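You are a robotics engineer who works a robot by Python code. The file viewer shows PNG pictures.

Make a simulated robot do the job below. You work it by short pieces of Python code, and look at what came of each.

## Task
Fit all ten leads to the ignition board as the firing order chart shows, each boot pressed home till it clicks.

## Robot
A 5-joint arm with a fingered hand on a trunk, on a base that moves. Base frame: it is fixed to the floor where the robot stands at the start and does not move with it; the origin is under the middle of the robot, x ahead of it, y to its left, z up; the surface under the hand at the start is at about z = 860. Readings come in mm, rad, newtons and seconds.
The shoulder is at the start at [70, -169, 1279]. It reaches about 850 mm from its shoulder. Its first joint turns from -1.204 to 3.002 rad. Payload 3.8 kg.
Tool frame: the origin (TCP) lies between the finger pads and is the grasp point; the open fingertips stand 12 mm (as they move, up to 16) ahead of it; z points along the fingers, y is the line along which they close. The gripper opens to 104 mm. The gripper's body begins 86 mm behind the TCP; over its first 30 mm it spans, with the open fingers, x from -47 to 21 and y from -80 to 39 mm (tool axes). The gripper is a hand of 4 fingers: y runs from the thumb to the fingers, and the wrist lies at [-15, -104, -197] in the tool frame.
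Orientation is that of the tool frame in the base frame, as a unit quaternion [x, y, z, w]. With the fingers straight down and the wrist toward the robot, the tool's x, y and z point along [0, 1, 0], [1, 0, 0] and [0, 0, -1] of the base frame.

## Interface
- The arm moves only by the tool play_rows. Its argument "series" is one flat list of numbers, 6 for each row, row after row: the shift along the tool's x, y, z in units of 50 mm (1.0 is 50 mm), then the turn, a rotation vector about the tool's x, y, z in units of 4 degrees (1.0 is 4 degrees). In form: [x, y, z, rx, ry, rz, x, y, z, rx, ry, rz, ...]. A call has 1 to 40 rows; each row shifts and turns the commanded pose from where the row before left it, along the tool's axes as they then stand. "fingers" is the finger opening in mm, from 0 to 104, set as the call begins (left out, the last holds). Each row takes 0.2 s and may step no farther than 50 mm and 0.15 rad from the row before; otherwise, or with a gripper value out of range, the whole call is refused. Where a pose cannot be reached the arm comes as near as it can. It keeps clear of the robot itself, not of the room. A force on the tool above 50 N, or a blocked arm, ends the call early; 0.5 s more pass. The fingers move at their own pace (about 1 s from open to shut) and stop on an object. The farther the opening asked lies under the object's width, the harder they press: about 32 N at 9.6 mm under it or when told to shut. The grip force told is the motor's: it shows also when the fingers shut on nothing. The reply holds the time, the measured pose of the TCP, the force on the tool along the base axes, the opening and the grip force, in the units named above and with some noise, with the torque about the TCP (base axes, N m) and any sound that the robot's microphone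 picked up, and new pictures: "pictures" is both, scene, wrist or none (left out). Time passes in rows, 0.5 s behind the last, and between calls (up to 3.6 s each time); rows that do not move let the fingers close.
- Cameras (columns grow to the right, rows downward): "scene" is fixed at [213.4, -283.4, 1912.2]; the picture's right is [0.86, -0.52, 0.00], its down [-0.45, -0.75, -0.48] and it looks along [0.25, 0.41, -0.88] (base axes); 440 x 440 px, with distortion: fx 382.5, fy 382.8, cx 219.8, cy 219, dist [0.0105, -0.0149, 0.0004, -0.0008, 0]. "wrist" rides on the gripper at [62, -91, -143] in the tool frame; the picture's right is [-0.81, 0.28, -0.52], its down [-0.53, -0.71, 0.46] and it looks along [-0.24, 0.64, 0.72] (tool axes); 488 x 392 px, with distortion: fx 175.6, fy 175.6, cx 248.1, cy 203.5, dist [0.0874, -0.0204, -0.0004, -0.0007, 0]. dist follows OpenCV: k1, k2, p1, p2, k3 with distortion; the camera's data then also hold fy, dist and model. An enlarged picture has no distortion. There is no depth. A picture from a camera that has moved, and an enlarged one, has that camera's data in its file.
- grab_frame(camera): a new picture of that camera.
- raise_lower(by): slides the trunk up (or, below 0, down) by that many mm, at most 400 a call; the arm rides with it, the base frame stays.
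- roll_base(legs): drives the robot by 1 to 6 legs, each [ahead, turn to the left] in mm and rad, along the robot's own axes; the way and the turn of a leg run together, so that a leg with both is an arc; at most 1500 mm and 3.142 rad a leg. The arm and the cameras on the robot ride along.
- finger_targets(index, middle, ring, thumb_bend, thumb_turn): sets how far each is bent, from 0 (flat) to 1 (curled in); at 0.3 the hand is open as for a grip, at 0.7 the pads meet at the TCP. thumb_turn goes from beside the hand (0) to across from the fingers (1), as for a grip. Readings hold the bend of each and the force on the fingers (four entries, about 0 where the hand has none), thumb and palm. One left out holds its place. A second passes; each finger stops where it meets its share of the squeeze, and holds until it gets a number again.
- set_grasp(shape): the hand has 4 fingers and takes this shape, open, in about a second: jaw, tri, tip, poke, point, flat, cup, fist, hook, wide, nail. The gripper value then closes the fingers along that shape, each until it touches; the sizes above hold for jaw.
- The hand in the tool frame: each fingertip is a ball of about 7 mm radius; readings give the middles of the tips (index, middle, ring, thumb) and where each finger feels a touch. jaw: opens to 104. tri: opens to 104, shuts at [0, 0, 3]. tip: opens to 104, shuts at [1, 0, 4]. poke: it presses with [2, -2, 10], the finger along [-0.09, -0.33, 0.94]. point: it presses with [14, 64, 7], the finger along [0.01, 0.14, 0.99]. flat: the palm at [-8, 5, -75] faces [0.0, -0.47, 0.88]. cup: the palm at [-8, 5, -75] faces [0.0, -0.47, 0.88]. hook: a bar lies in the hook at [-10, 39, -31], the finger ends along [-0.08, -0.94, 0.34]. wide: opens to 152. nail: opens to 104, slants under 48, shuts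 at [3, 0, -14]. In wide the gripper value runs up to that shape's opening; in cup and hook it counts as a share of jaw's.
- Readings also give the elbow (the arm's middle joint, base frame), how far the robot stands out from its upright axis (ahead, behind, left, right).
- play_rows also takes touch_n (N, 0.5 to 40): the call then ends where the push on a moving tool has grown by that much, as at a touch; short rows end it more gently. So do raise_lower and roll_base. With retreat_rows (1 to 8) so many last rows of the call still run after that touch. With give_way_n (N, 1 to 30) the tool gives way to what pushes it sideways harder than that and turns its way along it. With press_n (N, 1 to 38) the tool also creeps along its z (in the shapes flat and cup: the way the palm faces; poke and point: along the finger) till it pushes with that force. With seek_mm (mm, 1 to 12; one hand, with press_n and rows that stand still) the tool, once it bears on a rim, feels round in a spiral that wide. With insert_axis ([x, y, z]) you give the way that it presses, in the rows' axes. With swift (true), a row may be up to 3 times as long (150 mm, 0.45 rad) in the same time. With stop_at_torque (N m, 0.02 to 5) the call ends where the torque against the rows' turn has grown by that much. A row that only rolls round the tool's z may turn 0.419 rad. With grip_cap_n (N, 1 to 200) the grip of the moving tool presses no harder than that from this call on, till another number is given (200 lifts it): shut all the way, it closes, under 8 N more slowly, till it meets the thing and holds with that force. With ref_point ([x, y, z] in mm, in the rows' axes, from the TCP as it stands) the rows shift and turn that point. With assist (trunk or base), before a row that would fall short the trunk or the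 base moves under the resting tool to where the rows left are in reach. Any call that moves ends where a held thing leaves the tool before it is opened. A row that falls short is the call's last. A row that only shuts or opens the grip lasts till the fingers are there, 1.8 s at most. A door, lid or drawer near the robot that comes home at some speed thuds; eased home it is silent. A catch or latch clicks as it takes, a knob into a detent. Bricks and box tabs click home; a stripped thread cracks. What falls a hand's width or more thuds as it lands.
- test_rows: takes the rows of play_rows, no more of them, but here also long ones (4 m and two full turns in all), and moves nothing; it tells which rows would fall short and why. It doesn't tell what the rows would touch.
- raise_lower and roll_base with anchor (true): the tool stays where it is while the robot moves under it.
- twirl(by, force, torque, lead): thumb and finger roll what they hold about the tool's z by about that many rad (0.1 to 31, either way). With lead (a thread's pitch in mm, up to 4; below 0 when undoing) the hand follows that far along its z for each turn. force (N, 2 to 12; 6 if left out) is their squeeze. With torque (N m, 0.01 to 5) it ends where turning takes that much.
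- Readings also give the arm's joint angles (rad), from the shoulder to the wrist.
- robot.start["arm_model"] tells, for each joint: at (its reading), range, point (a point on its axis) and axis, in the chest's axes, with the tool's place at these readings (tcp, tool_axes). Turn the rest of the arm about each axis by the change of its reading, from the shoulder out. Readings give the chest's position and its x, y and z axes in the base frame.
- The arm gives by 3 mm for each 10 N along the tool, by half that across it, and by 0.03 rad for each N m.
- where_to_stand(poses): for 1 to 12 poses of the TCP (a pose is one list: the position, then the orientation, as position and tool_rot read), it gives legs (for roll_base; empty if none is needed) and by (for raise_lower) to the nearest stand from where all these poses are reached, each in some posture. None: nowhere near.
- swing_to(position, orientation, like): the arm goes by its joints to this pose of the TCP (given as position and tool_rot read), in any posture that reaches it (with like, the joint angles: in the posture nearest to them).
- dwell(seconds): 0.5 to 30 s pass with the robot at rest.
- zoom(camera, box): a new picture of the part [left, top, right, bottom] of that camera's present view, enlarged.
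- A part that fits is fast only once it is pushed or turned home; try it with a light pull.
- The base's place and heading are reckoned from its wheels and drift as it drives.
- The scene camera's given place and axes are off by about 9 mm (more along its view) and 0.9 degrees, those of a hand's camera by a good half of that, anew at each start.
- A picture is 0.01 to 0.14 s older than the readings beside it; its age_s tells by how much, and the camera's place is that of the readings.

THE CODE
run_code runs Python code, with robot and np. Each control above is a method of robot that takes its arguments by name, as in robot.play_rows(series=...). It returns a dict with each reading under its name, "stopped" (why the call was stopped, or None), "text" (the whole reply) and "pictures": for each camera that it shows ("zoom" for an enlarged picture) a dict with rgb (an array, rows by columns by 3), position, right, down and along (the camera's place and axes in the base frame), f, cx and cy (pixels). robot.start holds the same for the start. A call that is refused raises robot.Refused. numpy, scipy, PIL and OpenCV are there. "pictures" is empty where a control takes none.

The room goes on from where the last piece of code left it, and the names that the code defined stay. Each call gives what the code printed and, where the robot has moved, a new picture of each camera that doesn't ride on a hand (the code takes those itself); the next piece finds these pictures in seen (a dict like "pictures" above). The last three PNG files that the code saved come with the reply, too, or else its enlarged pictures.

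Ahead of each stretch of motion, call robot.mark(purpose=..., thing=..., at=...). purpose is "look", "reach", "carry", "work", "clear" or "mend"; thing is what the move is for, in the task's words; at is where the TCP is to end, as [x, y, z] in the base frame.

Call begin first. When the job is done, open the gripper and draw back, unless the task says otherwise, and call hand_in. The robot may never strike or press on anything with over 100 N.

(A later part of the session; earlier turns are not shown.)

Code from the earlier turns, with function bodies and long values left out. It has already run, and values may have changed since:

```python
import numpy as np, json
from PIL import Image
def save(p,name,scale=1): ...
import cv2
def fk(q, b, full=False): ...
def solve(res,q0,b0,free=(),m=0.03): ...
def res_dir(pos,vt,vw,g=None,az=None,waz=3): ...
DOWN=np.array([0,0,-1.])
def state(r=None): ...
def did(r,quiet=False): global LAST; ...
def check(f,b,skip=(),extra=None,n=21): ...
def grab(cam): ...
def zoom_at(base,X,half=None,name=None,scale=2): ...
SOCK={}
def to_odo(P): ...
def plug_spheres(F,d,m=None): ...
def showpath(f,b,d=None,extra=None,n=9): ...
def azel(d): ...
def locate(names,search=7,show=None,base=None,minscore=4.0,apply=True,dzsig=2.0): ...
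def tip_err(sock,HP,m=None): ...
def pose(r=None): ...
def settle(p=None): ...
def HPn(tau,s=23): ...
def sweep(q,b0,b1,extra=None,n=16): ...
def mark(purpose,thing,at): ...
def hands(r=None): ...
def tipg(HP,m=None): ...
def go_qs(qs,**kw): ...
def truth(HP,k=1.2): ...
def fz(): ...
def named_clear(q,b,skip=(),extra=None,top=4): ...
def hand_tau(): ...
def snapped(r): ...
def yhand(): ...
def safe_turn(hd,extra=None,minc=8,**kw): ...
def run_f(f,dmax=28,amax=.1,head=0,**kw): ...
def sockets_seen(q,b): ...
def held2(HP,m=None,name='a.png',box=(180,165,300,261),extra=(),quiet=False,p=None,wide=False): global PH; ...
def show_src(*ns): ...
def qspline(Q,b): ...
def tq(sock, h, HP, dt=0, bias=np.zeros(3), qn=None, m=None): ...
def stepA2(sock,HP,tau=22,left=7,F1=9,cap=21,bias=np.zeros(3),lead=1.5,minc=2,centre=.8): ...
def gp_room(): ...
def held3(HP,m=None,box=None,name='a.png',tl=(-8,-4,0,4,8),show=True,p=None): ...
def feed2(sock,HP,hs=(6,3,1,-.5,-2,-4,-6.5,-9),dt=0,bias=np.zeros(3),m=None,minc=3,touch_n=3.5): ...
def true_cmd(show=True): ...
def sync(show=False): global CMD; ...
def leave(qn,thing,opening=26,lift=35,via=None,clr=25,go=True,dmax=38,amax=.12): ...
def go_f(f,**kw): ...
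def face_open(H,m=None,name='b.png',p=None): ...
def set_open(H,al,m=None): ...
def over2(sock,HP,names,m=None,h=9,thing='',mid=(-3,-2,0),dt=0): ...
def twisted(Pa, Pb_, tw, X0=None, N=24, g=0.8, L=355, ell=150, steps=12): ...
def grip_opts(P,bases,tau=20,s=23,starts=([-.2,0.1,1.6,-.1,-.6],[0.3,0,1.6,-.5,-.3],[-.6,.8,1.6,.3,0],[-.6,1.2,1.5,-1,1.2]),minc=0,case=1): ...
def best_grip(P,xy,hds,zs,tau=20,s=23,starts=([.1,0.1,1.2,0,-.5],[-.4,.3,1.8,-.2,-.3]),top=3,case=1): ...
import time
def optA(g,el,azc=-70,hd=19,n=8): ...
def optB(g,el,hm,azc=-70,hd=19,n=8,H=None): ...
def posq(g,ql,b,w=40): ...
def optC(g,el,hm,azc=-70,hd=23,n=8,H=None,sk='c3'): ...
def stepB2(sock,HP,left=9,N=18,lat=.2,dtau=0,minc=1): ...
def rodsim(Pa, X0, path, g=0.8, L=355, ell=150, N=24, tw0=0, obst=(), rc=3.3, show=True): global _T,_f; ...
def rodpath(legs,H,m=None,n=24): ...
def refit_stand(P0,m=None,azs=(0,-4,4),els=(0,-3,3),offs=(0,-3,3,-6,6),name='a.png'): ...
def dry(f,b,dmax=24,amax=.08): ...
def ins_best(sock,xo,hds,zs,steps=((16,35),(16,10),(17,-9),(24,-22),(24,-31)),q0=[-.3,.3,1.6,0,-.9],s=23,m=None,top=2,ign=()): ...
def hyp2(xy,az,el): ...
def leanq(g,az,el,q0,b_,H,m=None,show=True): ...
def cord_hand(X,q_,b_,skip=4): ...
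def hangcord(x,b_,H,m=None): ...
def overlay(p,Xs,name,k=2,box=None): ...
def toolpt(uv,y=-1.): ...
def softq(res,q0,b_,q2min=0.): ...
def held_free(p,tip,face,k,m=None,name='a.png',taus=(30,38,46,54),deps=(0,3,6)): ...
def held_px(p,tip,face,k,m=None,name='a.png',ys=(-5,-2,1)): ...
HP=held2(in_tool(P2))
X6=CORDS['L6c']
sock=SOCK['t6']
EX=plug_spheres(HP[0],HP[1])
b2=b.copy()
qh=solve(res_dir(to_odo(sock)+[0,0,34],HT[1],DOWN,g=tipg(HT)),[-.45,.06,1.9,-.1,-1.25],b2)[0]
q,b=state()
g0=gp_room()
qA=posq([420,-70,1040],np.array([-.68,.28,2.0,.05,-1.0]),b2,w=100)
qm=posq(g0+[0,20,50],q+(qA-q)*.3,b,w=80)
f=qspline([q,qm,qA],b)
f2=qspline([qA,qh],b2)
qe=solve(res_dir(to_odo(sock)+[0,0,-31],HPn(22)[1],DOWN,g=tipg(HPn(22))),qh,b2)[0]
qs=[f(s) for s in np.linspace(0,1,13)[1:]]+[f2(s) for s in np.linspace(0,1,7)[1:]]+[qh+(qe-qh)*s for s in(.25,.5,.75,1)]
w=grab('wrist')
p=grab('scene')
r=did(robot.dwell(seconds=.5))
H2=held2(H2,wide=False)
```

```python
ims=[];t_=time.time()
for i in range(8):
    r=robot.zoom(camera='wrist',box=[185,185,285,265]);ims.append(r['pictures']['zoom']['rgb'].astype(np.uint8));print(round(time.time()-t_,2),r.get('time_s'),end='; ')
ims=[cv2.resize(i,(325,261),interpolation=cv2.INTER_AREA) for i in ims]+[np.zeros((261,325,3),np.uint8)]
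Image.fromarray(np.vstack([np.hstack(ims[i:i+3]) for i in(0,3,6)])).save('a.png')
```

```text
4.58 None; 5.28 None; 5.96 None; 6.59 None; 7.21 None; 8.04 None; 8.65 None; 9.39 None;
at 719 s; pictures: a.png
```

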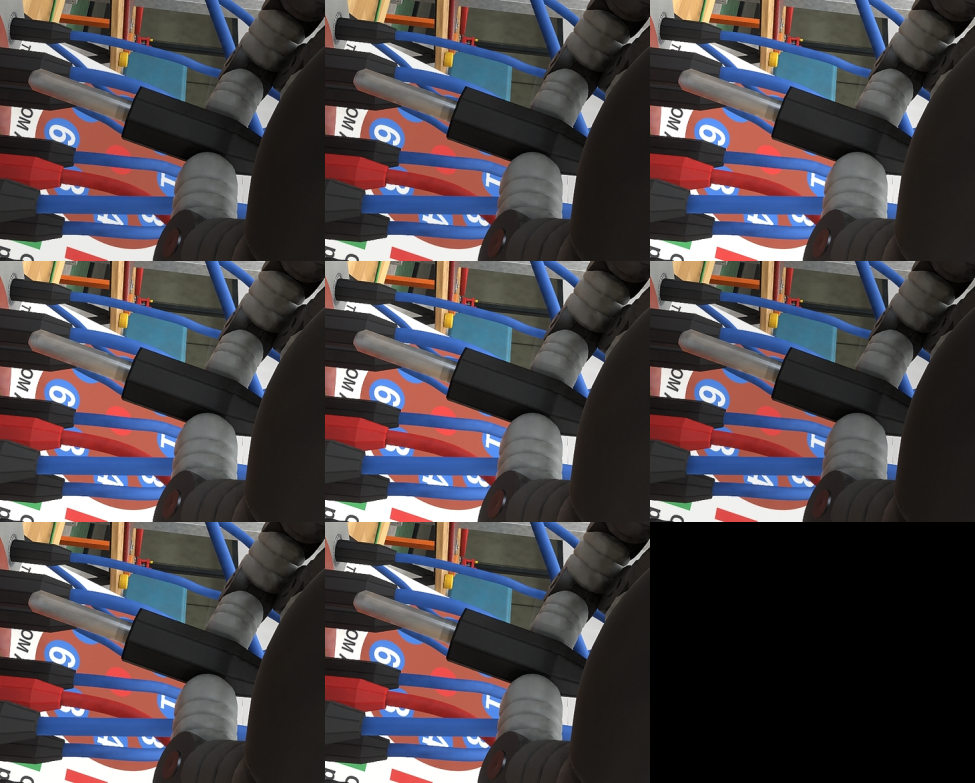

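```python
H2=held2(HP,wide=True);H3=held3(H2,tl=(-3,0,3),show=False);face_open(H3);HP=H3;HT=truth(HP);EX=plug_spheres(HP[0],HP[1])
sync();q,b=state();qh=tq(sock+[-4,0,0],26,HT,qn=qh);qm=tq(sock+[-24,-12,0],34,HT,qn=qh);f=qspline([q,qm,qh],b);showpath(f,b,HP[1],EX,7)
for dt,h in((0,9),(0,-9),(3,-22),(3,-31)):
    qq=tq(sock,h,HT,dt=dt,qn=qh);print(h,qq,np.round(azel(fk(qq,b)[1][:,2])),named_clear(qq,b,(),None,5))
```

```text
s 24.0 axis-GP [ 1.3 -0.  -3.5] mid -1.0 tau 20.7 dy -0.034 roll -16 tilt 13.4 fit 76/82 tip 7 0.10 fc 1.0 tip [54.33 -2.83  5.05]
held s 24.4 axis-GP [ 0.8  1.2 -2. ] mid -1.0 tau 20.1 dy -0.041 tip [54.37 -2.05  6.17] n 3
face opens -7.0 (model -5.7) shift 0.04 rms 0.014 n 45
0.00 [ 420.  -89. 1041.] [-0.1   0.2  -0.97] [-0.66  0.16  2.01  0.06 -0.98] (47.1, 'plug', 'cap')
0.17 [ 423.  -81. 1041.] [-0.06  0.14 -0.99] [-0.63  0.12  2.02 -0.   -1.08] (42.7, 'plug', 'cap')
0.33 [ 426.  -72. 1040.] [-0.03  0.08 -1.  ] [-0.61  0.08  2.03 -0.06 -1.18] (39.4, 'plug', 'cap')
0.50 [ 430.  -64. 1039.] [-0.01  0.03 -1.  ] [-0.58  0.05  2.03 -0.11 -1.25] (36.4, 'plug', 'cap')
0.67 [ 436.  -56. 1037.] [ 0. -0. -1.] [-0.55  0.04  2.01 -0.14 -1.29] (33.3, 'plug', 'cap')
0.83 [ 446.  -49. 1033.] [ 0.   -0.01 -1.  ] [-0.51  0.05  1.98 -0.16 -1.29] (28.4, 'tip', 'cordL3c')
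1.00 [ 458.  -43. 1028.] [ 0. -0. -1.] [-0.47  0.07  1.94 -0.15 -1.26] (15.8, 'tip', 'cordL3c')
9 [-0.45  0.07  1.87 -0.1  -1.26] [  9. -20.] [(9, 'tip', 'cordL3c'), (11, 'tip', 'cordL5c'), (16, 'tip', 'boott3'), (16, 'tip', 'boott5'), (39, 'tip', 'boott4')]
-9 [-0.44  0.07  1.79 -0.04 -1.26] [  9. -20.] [(3, 'tip', 'boott3'), (3, 'tip', 'boott5'), (8, 'tip', 'cordL3c'), (8, 'tip', 'cordL5c'), (34, 'thenar', 'cap')]
-22 [-0.42  0.07  1.77 -0.07 -1.22] [  8. -23.] [(0, 'tip', 'boott5'), (1, 'tip', 'boott3'), (6, 'tip', 'cordL5c'), (7, 'tip', 'cordL3c'), (24, 'tip', 'cap')]
-31 [-0.41  0.07  1.73 -0.04 -1.23] [  8. -23.] [(0, 'tip', 'boott5'), (1, 'tip', 'boott3'), (12, 'tip', 'cordL3c'), (12, 'tip', 'cordL5c'), (15, 'tip', 'cap')]
at 728 s; pictures: scene, a.png, b.png
```

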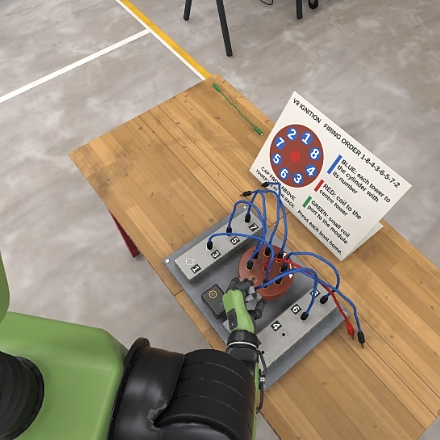

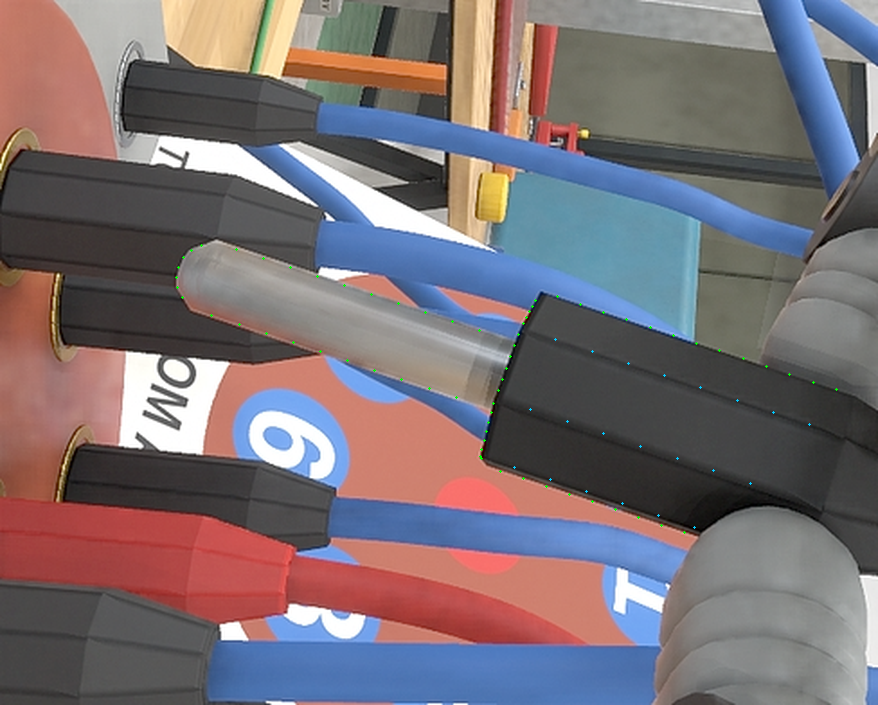

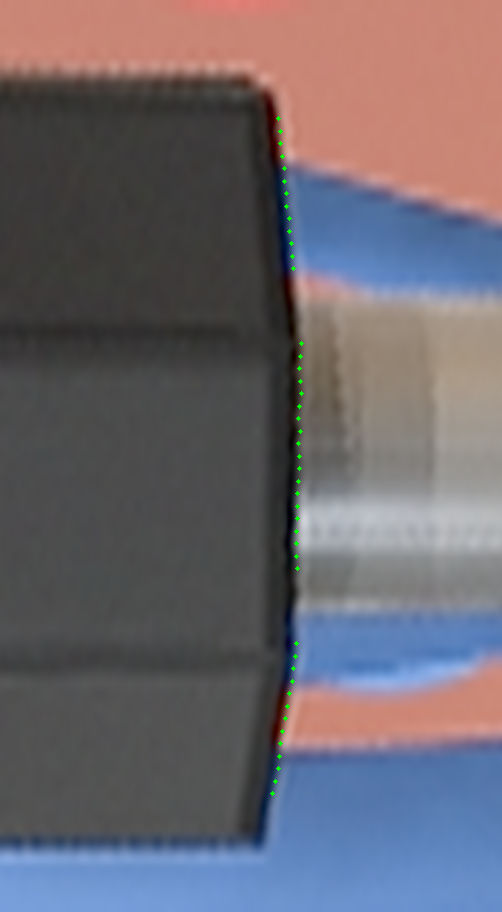

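```python
import time
show_src('run_f','go_f','go_qs','locate','held2','held3','face_open','set_open','over2','feed2','stepA2','stepB2','pull','sync','hands','mark')
```

```text
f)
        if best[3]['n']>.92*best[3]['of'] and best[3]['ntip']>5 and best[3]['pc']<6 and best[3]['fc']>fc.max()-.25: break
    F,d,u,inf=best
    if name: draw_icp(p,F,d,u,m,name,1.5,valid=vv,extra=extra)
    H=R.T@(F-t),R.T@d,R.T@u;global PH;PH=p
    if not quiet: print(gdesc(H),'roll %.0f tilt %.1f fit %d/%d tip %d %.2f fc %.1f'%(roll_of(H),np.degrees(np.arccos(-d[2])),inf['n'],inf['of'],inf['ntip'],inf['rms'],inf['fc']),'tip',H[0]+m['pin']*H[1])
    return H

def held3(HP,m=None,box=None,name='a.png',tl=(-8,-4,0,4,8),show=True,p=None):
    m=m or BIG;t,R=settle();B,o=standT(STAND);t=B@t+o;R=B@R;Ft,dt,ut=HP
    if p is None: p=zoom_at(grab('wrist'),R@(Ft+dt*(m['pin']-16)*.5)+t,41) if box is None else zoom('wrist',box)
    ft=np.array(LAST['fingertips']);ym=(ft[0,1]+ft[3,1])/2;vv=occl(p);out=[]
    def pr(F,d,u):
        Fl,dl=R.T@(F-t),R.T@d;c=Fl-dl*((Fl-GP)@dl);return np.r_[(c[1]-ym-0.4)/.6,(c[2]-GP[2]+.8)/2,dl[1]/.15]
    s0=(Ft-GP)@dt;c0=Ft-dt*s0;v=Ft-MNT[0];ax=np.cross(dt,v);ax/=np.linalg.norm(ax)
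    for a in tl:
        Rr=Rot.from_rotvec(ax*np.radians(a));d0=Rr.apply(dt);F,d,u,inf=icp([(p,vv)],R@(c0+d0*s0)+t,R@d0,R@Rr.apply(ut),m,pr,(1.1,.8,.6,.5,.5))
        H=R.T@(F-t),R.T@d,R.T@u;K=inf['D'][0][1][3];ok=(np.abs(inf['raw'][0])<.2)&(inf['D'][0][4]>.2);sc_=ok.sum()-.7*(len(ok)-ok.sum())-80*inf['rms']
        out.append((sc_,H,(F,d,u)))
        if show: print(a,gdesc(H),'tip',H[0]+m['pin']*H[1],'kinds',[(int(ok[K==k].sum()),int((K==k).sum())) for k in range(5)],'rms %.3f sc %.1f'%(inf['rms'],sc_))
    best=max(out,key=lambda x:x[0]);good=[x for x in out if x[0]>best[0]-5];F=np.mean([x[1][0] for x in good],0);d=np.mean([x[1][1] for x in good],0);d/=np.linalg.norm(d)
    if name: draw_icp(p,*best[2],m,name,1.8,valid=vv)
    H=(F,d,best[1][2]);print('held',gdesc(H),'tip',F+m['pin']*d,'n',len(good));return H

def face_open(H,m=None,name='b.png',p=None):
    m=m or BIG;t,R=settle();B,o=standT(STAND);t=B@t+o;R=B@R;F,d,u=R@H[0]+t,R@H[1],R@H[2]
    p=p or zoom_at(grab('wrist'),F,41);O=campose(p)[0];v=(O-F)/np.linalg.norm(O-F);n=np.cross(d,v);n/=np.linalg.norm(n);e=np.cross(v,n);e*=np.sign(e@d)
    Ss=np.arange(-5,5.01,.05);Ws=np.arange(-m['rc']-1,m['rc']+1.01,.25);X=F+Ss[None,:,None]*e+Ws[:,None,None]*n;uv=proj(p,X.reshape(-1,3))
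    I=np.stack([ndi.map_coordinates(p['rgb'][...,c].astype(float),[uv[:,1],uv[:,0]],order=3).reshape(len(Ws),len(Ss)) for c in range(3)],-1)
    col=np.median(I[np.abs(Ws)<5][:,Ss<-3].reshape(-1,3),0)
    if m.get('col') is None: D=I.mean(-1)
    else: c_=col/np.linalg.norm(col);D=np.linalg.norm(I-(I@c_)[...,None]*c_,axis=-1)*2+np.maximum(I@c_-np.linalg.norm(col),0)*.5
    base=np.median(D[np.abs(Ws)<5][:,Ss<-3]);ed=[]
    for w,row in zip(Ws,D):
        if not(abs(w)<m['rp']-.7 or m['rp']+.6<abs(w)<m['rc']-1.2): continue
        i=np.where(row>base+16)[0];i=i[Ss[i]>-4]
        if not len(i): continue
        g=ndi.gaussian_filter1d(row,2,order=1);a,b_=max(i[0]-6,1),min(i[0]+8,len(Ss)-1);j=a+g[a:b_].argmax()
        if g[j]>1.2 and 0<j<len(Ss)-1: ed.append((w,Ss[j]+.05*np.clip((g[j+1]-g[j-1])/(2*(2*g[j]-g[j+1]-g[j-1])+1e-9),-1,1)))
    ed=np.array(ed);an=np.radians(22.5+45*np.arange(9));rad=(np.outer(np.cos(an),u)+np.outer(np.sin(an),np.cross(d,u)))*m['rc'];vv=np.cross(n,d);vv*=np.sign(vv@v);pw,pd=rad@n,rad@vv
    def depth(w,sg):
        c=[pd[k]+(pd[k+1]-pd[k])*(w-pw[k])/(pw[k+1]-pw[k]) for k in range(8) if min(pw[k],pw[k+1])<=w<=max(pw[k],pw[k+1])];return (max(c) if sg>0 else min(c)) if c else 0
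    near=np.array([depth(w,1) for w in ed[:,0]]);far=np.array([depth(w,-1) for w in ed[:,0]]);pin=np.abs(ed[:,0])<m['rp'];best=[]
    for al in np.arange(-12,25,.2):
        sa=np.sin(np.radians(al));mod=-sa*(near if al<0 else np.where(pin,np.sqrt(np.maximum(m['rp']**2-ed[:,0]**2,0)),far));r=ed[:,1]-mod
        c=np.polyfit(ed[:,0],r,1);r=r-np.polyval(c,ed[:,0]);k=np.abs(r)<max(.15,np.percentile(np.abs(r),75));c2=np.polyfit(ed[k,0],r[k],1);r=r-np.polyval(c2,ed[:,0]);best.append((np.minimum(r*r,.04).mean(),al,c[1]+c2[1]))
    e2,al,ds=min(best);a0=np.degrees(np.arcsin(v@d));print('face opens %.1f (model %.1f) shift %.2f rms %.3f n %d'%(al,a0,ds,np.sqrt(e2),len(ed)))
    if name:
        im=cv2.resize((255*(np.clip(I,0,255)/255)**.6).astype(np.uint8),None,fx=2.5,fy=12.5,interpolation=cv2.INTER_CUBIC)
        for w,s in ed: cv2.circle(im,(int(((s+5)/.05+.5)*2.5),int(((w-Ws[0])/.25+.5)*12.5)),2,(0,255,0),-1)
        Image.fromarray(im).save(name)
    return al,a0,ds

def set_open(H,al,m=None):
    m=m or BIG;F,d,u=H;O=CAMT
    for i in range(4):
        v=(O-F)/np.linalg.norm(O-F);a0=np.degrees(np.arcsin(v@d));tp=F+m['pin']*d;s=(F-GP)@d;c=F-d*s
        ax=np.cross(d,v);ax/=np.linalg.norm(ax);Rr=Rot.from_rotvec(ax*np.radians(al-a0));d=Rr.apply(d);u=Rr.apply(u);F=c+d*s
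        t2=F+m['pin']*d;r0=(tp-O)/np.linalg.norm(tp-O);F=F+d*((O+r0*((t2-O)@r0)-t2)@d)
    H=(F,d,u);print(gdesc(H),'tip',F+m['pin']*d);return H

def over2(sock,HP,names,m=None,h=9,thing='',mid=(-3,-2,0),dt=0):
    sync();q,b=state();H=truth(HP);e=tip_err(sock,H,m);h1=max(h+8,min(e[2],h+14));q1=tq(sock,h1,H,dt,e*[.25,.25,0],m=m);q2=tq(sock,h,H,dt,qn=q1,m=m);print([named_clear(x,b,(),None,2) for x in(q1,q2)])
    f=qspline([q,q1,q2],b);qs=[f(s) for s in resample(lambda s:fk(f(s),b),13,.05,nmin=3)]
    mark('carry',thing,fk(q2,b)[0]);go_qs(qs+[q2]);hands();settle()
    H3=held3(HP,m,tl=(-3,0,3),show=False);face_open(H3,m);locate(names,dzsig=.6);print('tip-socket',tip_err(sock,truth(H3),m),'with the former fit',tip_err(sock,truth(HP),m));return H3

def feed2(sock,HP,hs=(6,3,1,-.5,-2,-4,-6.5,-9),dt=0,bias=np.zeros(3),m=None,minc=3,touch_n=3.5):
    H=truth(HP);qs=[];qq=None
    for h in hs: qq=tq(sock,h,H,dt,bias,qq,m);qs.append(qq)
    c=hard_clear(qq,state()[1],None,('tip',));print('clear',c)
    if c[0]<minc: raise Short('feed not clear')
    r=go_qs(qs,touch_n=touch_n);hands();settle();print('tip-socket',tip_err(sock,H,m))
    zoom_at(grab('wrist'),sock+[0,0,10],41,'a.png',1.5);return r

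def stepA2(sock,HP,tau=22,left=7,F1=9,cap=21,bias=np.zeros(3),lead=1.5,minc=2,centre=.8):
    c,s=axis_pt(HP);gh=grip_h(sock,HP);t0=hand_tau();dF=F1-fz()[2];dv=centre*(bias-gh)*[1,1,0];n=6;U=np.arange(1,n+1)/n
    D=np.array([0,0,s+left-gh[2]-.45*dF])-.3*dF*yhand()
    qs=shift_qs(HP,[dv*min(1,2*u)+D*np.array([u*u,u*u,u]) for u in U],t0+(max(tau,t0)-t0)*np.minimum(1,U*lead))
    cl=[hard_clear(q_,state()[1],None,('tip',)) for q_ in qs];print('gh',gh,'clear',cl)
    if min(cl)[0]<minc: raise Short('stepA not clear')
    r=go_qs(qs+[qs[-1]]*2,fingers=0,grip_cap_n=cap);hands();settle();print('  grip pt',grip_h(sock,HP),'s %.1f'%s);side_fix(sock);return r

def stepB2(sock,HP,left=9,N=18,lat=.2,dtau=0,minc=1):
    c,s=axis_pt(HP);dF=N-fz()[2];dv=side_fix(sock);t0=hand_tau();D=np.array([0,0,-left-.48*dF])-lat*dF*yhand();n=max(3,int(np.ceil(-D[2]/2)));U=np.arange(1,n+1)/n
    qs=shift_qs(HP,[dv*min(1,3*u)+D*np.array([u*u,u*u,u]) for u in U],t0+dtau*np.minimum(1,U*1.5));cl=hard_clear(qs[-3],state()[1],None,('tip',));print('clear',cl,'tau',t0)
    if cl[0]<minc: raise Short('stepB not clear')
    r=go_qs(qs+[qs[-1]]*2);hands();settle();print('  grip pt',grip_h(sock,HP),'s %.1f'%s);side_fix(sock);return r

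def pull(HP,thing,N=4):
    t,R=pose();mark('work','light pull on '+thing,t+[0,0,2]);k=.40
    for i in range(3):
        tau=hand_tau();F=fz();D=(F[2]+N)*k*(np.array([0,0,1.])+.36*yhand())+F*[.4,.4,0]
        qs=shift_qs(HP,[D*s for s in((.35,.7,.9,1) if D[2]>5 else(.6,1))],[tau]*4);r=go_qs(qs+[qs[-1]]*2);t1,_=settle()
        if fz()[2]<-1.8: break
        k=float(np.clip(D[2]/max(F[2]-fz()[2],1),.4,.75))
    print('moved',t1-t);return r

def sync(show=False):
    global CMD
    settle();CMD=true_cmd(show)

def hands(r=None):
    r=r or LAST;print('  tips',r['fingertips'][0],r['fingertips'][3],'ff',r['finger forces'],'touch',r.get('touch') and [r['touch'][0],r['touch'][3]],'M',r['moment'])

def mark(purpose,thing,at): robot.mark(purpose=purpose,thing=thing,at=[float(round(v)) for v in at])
at 728 s; pictures: none, as the robot has not moved
```

```python
show_src('run_f','go_f','go_qs','locate','tq','truth','tip_err','state','pose','settle','qspline','showpath','back_q','posq')
```

```text
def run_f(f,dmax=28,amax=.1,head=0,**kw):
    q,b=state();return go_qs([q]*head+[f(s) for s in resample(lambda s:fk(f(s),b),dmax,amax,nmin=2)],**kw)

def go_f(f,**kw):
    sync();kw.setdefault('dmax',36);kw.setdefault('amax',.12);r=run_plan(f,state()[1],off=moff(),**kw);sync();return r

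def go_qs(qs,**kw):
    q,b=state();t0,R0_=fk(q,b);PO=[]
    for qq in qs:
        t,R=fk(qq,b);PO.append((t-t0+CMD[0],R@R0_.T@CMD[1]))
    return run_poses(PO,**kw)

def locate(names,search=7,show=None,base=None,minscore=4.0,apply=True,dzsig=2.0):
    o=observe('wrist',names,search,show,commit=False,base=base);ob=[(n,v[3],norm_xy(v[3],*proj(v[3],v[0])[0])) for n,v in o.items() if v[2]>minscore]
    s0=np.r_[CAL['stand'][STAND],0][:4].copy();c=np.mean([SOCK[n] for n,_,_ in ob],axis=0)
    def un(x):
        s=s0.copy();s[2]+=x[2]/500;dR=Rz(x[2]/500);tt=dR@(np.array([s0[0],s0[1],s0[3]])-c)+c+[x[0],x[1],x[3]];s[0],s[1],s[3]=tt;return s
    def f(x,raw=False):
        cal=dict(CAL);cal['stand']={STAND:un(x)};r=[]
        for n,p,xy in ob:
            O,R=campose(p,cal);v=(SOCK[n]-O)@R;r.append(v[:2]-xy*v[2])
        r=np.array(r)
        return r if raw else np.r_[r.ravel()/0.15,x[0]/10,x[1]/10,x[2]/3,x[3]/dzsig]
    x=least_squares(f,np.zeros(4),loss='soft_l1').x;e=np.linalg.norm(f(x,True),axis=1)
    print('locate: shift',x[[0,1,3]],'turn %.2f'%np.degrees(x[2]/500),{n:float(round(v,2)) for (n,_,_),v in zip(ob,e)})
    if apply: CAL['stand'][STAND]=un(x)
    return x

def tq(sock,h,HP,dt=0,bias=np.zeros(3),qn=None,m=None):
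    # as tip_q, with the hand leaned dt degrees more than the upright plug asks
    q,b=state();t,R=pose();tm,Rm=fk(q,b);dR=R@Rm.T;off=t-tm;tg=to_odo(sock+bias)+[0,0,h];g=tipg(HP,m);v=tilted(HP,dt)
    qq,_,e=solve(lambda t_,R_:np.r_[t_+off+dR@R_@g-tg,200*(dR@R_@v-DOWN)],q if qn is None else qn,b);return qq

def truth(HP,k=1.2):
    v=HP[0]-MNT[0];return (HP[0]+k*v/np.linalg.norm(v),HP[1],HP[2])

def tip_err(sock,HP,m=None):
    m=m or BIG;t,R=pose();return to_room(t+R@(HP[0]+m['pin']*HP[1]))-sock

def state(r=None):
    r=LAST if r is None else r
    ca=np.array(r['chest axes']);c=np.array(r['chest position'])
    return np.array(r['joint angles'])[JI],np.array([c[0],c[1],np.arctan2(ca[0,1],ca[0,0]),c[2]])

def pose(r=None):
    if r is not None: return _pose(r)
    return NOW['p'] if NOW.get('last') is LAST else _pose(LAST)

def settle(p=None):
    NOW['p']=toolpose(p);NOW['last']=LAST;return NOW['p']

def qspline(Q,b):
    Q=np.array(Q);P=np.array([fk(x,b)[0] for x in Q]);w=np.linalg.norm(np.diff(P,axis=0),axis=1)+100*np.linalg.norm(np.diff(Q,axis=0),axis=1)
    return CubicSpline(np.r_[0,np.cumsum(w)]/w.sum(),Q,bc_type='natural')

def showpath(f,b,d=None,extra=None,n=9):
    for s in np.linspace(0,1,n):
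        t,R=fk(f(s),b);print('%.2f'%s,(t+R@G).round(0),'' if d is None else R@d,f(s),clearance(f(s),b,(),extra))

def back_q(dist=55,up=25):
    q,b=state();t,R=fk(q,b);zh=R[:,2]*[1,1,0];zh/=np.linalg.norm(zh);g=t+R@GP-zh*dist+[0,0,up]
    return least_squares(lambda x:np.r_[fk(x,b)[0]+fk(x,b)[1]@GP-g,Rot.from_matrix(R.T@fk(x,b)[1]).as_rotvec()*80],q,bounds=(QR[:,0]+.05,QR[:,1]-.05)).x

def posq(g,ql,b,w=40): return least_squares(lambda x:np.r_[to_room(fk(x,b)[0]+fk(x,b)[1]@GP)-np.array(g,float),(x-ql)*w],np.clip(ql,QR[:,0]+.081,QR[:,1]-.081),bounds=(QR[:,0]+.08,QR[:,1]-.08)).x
at 728 s; pictures: none, as the robot has not moved
```

```python
show_src('named_clear','hard_clear','check','sweep','trace','setcord','cordfit','cord_hand','leave','gdesc','HPn','ins_best','ins_scan','snapped','side_fix','plug_spheres','gp_room')
```

```text
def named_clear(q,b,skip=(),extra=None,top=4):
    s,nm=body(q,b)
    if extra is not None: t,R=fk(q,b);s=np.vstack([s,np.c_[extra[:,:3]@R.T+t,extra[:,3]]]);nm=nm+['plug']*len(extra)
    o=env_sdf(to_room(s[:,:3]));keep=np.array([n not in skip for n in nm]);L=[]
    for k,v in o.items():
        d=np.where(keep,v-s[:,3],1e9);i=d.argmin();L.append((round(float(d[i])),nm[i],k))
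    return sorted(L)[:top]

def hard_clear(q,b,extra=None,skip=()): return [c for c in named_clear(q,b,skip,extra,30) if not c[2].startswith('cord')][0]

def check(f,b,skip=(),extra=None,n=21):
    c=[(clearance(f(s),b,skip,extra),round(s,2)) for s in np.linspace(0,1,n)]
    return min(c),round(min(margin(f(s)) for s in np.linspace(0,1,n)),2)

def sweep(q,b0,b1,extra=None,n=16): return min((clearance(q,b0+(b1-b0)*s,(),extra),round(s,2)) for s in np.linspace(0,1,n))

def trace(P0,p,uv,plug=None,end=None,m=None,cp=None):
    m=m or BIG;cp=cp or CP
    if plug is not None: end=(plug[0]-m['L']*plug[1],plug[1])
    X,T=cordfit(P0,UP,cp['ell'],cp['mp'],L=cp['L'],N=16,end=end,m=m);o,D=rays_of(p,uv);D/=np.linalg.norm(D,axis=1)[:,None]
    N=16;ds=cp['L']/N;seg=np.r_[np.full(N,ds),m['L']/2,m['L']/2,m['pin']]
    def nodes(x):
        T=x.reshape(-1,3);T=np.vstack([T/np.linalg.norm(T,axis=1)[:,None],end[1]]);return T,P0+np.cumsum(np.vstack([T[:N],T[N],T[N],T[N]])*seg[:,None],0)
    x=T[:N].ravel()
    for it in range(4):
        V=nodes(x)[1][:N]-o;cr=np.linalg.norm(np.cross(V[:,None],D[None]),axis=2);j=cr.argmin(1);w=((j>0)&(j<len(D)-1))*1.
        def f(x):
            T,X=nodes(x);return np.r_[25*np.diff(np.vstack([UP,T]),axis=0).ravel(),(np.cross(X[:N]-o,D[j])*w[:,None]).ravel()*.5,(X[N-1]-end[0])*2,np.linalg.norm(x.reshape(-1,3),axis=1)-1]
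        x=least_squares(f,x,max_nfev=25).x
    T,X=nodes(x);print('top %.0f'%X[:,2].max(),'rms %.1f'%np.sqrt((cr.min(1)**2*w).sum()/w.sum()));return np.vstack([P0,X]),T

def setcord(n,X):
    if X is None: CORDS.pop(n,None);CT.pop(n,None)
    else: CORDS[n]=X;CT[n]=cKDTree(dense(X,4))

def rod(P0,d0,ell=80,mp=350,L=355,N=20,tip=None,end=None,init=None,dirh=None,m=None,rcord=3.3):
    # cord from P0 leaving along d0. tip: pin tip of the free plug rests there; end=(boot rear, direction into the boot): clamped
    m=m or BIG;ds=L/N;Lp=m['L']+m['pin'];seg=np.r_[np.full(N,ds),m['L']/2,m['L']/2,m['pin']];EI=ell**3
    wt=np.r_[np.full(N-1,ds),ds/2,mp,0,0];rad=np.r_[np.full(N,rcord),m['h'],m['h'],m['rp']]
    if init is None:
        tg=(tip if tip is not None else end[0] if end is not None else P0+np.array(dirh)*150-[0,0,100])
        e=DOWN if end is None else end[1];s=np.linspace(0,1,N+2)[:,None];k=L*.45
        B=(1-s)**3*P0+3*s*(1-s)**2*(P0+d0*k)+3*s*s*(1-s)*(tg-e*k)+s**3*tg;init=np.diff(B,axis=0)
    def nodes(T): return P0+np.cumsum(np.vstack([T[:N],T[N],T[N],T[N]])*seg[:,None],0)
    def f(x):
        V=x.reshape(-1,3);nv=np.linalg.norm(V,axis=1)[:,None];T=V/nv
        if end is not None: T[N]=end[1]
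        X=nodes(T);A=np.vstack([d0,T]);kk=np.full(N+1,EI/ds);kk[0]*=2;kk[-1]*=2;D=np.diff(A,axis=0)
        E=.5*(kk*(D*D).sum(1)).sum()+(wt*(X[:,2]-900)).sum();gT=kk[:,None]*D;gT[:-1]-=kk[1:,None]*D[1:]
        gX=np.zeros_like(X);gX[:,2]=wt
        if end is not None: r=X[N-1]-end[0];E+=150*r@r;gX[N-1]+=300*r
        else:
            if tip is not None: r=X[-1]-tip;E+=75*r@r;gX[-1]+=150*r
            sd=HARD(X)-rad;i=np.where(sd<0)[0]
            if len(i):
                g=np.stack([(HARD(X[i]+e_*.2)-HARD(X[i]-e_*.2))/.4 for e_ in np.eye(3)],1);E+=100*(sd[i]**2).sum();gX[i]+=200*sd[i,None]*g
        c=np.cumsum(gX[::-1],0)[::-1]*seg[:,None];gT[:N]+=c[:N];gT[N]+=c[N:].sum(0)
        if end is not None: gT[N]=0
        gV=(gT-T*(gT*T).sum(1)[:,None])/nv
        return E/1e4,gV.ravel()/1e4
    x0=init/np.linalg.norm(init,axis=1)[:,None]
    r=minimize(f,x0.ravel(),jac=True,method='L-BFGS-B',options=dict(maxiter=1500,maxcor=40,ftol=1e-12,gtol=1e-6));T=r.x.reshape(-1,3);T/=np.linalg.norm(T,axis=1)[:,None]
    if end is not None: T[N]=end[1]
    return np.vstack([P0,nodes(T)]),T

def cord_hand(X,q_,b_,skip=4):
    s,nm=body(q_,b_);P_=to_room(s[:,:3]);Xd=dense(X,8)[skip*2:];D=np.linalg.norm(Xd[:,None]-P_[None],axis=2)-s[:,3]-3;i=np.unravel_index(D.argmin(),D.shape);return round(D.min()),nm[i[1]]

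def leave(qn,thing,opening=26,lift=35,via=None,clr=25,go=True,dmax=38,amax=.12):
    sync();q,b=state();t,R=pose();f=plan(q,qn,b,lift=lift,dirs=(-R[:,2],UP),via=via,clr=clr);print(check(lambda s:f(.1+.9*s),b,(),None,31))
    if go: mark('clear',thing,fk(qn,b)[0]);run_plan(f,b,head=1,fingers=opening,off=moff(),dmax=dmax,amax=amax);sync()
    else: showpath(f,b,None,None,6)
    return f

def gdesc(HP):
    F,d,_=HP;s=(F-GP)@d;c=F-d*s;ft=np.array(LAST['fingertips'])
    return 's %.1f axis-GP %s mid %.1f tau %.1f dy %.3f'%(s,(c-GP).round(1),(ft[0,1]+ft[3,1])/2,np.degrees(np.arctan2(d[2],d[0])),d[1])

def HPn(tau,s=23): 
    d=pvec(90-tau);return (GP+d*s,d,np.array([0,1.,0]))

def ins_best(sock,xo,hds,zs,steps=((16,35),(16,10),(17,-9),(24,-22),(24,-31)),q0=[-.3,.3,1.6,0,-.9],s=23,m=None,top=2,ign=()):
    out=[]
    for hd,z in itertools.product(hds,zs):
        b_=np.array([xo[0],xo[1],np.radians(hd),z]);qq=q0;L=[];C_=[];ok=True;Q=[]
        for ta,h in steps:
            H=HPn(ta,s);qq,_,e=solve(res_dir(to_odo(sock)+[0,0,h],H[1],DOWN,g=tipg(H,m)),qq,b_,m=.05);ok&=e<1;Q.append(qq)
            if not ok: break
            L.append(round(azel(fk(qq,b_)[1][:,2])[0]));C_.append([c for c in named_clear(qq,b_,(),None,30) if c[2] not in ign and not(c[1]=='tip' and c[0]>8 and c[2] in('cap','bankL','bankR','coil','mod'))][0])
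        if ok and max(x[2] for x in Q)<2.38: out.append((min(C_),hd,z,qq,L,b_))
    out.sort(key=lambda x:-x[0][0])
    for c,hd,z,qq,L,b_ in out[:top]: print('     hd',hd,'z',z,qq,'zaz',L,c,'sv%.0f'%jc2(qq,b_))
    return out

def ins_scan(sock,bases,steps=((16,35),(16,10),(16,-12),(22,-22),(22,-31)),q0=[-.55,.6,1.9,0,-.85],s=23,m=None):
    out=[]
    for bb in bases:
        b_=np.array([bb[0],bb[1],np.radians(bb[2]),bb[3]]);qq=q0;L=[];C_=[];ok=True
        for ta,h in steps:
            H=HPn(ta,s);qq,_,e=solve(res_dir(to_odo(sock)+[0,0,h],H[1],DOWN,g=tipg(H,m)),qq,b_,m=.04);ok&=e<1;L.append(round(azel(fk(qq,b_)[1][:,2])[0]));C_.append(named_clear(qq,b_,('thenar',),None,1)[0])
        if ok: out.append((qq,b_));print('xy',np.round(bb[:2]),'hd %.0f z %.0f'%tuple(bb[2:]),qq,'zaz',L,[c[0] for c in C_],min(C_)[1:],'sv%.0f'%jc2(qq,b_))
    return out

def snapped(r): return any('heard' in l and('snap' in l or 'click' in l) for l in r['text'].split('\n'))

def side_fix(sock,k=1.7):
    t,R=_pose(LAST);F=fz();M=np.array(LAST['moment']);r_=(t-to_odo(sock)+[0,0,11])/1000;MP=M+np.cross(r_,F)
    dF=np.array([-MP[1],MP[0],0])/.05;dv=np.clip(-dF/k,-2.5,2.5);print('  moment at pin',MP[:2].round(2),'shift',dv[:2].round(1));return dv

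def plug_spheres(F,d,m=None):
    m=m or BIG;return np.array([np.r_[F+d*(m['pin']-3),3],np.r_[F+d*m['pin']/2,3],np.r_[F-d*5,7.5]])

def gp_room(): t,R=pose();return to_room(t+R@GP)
at 728 s; pictures: none, as the robot has not moved
```

```python
q,b=state();print(q,f(0),f(1));sync()
print(check(f,b,(),plug_spheres(HP[0],HP[1]),21))
assert np.abs(f(0)-q).max()<.03
mark('carry','lead 6 to terminal 6 of the cap',fk(f(1),b)[0]);r=run_f(f,dmax=22,amax=.08);hands();settle()
HP=held3(HP,tl=(-3,0,3),show=False);face_open(HP)
locate(['t6','coil','gc','gm'],dzsig=.8)
print('tip-socket',tip_err(sock,truth(HP)));print(fz(),hand_tau())
p=grab('wrist');save(p,'c.png',2)
```

```text
[-0.66  0.16  2.01  0.06 -0.98] [-0.66  0.16  2.01  0.06 -0.98] [-0.47  0.07  1.94 -0.15 -1.26]
(((15.8, 'tip', 'cordL3c'), np.float64(1.0)), np.float64(0.24))
t733 pos[ 469.6  -39.8 1025.6] q[-0.47  0.06  1.94 -0.15 -1.27] b(20.4 -207.3 46.73 z1476.8) F[-0.8, -0.5, -0.1] gap9.1 ff15.9  
   rows 6 err [-0.7  1.1 -0.7] [-0.1 -0.1 -0. ]
  tips [3.1, 11.5, -13.3] [3.4, -14.1, -14.5] ff [15.8, 0.0, 0.0, 0.1, 15.7, 0.0] touch [[4.6, 6.8, -14.4], [2.6, -8.9, -14.9]] M [-0.01, -0.02, 0.01]
held s 24.5 axis-GP [ 1.5  0.1 -3.9] mid -1.3 tau 20.5 dy -0.031 tip [55.01 -2.58  4.65] n 3
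face opens -6.8 (model -6.5) shift -0.00 rms 0.069 n 45
locate: shift [-1.41 -0.83  1.05] turn -0.11 {'t6': 0.05, 'coil': 0.15, 'gc': 0.07}
tip-socket [-6.06 -0.95 25.65]
[-0.8 -0.5 -0.1] 19.819748278946747
at 737 s; pictures: scene, a.png, b.png, c.png
```

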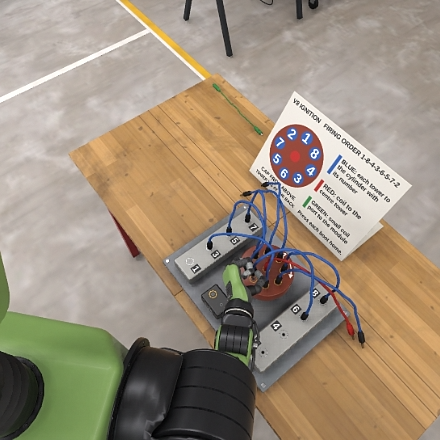

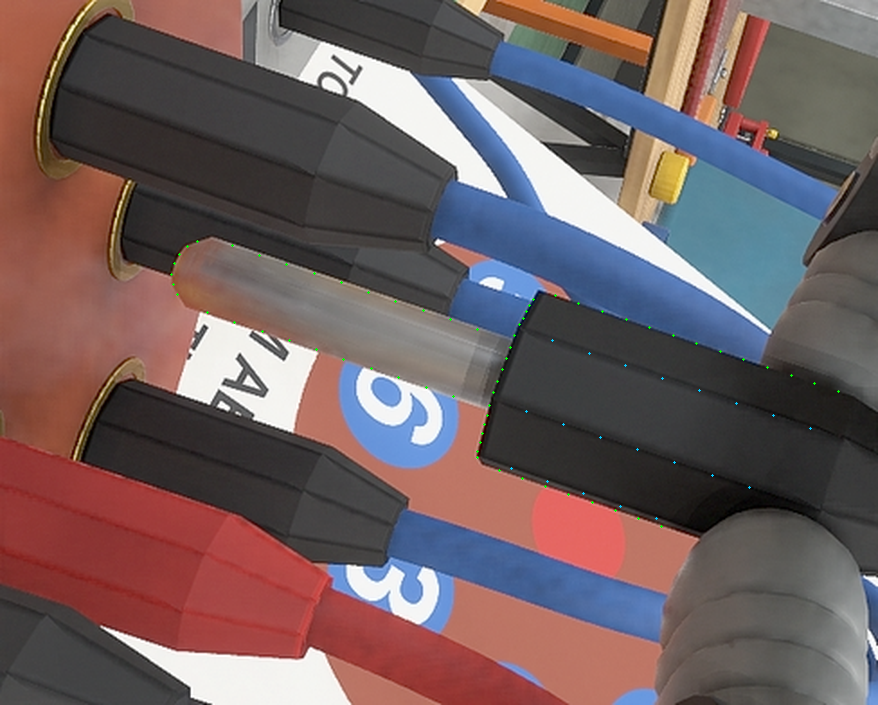

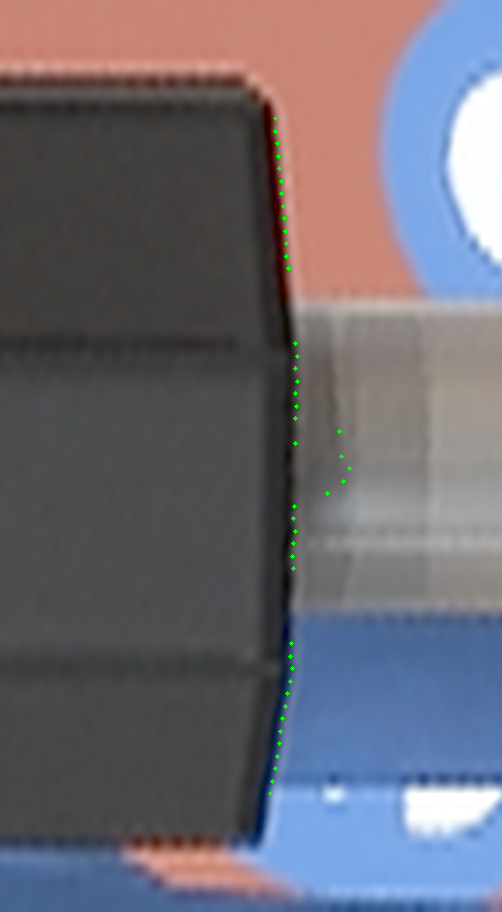

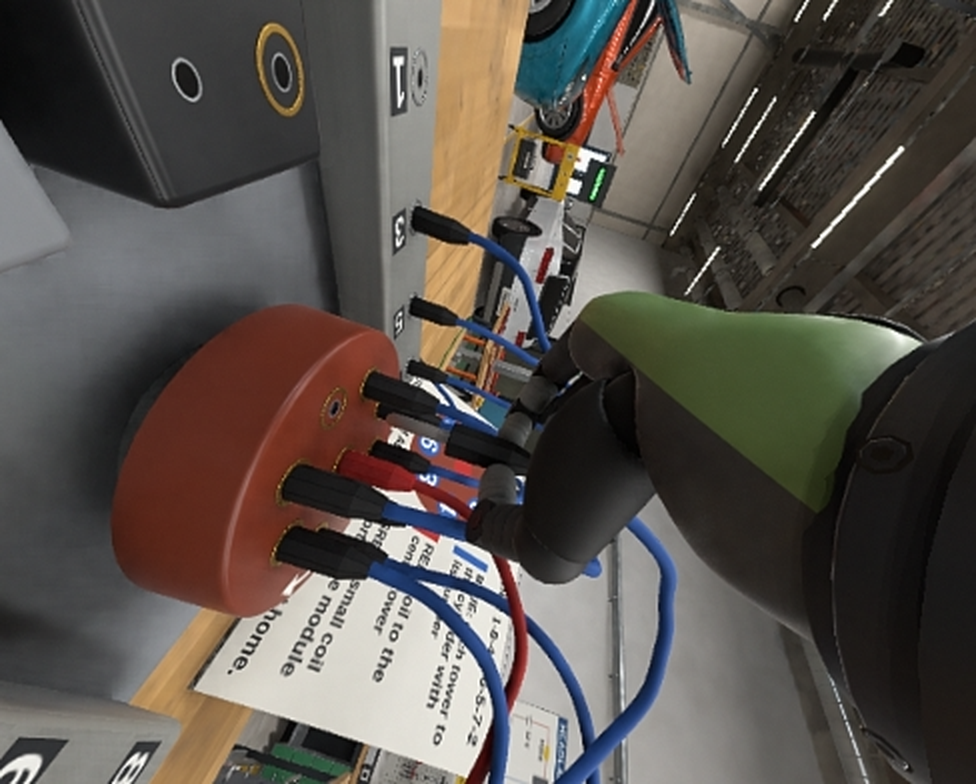

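```python
H2=over2(sock,HP,['t6','coil','gc'],thing='lead 6 to terminal 6 of the cap')
print(fz(),hand_tau())
```

```text
[[(13, 'tip', 'cordL3c'), (14, 'tip', 'cordL5c')], [(10, 'tip', 'cordL3c'), (10, 'tip', 'cordL5c')]]
t740 pos[ 477.2  -39.1 1009.7] q[-0.44  0.07  1.88 -0.13 -1.25] b(20.0 -207.1 46.73 z1476.8) F[-0.1, 0.1, 0.4] gap9.4 ff16.0  
   rows 4 err [ 0.3  0.5 -0. ] [-0.1  0.1 -0. ]
  tips [3.1, 11.5, -13.3] [3.4, -14.1, -14.5] ff [16.2, 0.0, 0.0, 0.0, 15.7, 0.0] touch [[3.5, 6.8, -14.0], [2.7, -9.5, -16.0]] M [-0.01, 0.01, -0.01]
held s 24.8 axis-GP [ 1.6  0.6 -4.2] mid -1.3 tau 20.3 dy -0.033 tip [55.38 -2.26  4.36] n 3
face opens -6.8 (model -6.4) shift 0.02 rms 0.075 n 33
locate: shift [ 1.31  0.25 -0.5 ] turn 0.03 {'t6': 0.08, 'coil': 0.11, 'gc': 0.09}
tip-socket [0.03 0.48 9.36] with the former fit [0.49 0.22 9.59]
[-0.1  0.1  0.4] 20.596366302003567
at 740 s; pictures: scene, a.png, b.png
```

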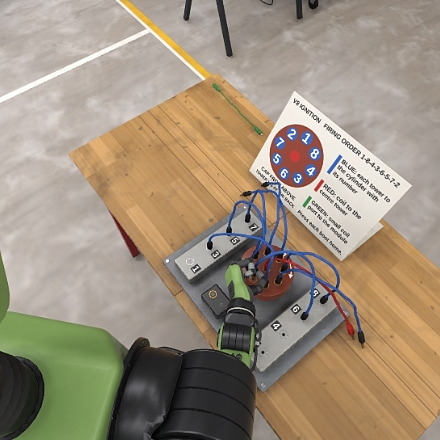

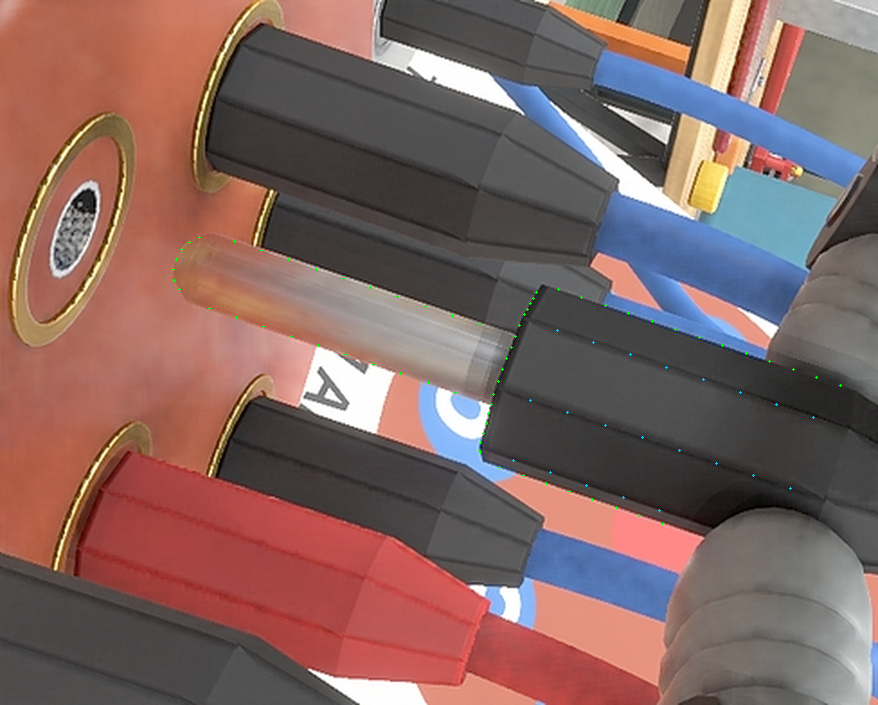

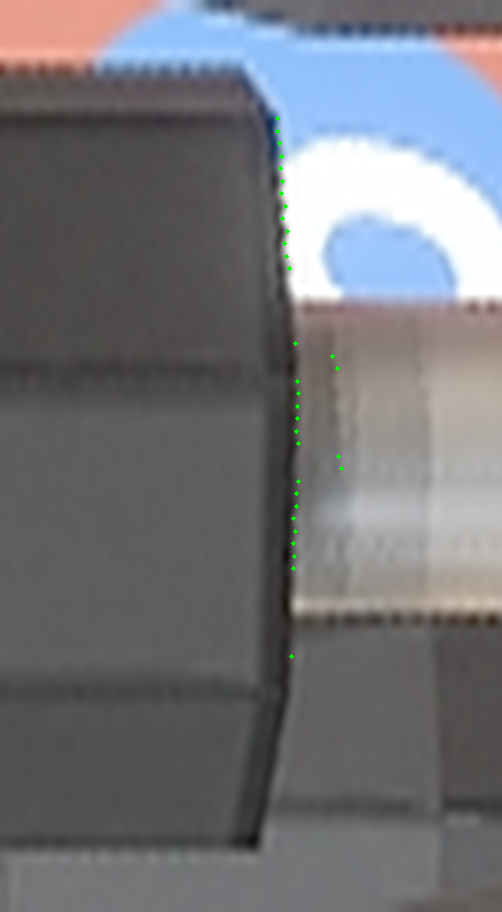

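```python
HP=((H2[0]+HP[0])/2,(H2[1]+HP[1])/np.linalg.norm(H2[1]+HP[1]),H2[2]);sync()
mark('work','press lead 6 into terminal 6 of the cap',pose()[0]-[0,0,35])
r=feed2(sock,HP,minc=1)
```

```text
clear (13, 'thumb', 'boott3')
t742 pos[477.4 -38.6 990.3] q[-0.43  0.07  1.8  -0.07 -1.26] b(20.1 -207.1 46.73 z1476.8) F[-0.6, 0.6, -0.1] gap9.4 ff15.7  
   rows 8 err [ 0.7  0.7 -0.9] [0.1 0.4 0. ]
  tips [3.1, 11.5, -13.3] [3.4, -14.1, -14.5] ff [16.1, 0.0, 0.1, 0.0, 15.5, 0.1] touch [[3.5, 7.4, -15.4], [3.6, -8.9, -15.4]] M [0.04, -0.04, -0.02]
tip-socket [ -0.46  -0.37 -10.27]
at 742 s; pictures: scene, a.png
```

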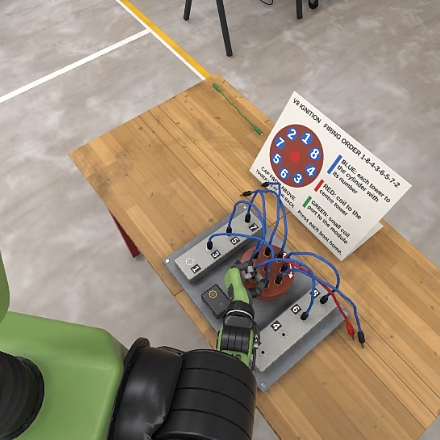

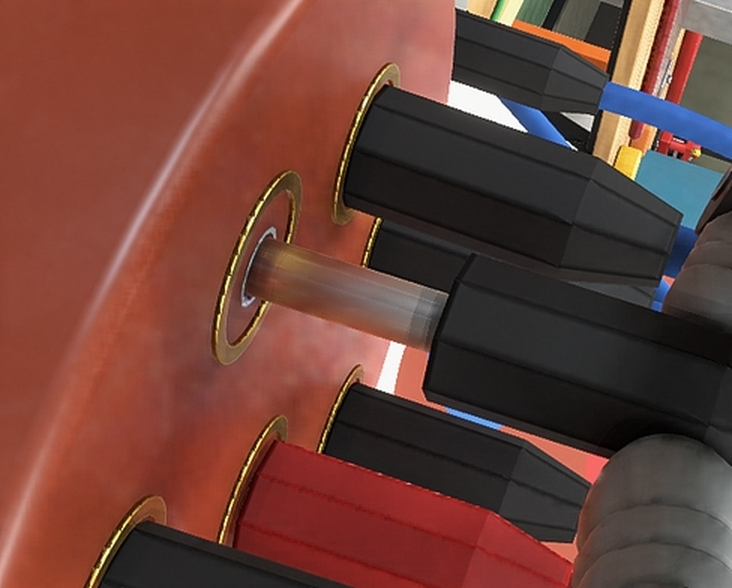

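```python
r=stepA2(sock,HP,tau=22,bias=-1*yhand(),left=8,minc=-1)
_=zoom_at(grab('wrist'),sock+[0,0,15],45,'a.png',1.5)
```

```text
gh [-0.22 -0.36 44.45] clear [(12, 'thumb', 'boott3'), (12, 'thumb', 'boott3'), (12, 'finger', 'boott5'), (12, 'finger', 'boott5'), (12, 'finger', 'boott5'), (12, 'finger', 'boott5')]
t744 pos[478.5 -40.6 980. ] q[-0.42  0.07  1.76 -0.05 -1.24] b(19.1 -204.8 46.73 z1476.6) F[1.4, 3.3, 9.3] gap9.5 ff20.9  ['mean force: [1.11, 3.32, 10.15]']
   rows 8 err [1.2 2.  5. ] [-0.2 -0.3  0.2]
  tips [4.1, 11.2, -14.1] [3.4, -12.9, -15.7] ff [21.3, 0.0, 0.1, 0.0, 17.0, 0.1] touch [[4.0, 6.6, -14.7], [3.2, -7.7, -16.1]] M [0.07, 0.15, -0.06]
  grip pt [ 0.83 -0.62 35.81] s 24.7
  moment at pin [-0.06  0.05] shift [0.5 0.7]
at 744 s; pictures: scene, a.png
```

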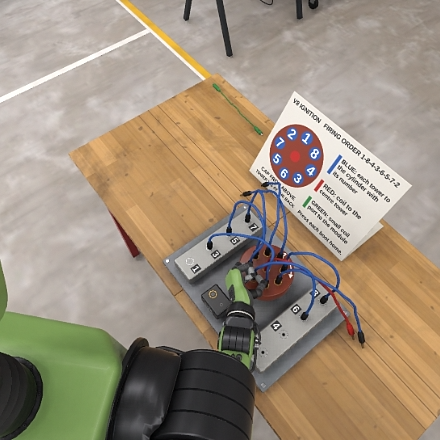

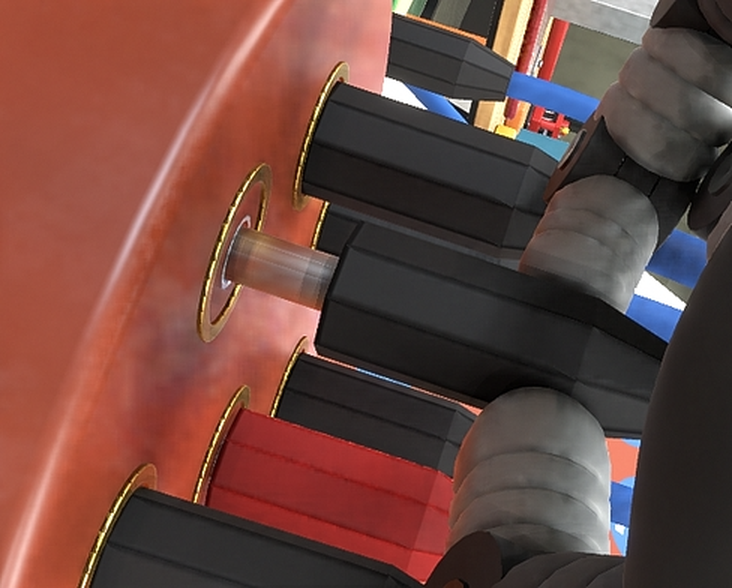

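```python
r=stepB2(sock,HP,left=10,N=18,minc=-1);print(snapped(r),[l for l in r['text'].split('\n') if 'heard' in l])
_=zoom_at(grab('wrist'),sock+[0,0,15],45,'a.png',1.5)
```

```text
moment at pin [-0.06  0.05] shift [0.5 0.7]
clear (9, 'thumb', 'boott3') tau 21.32027992310111
t746 pos[479.5 -40.7 970.9] q[-0.4   0.07  1.71 -0.01 -1.24] b(18.0 -206.5 46.73 z1476.8) F[1.0, 3.7, 15.9] gap9.5 ff20.5  ['mean force: [-0.01, 4.33, 15.32]']
   rows 9 err [1.4 2.7 9.6] [-0.3 -0.5  0.6]
  tips [3.4, 10.6, -13.6] [2.2, -13.0, -16.0] ff [22.5, 0.0, 0.0, 0.0, 18.6, 0.0] touch [[4.2, 7.1, -14.0], [1.5, -9.6, -15.6]] M [-0.02, 0.26, -0.15]
  grip pt [ 2.57  0.57 25.12] s 24.7
  moment at pin [-0.15  0.02] shift [0.2 1.8]
False []
at 746 s; pictures: scene, a.png
```

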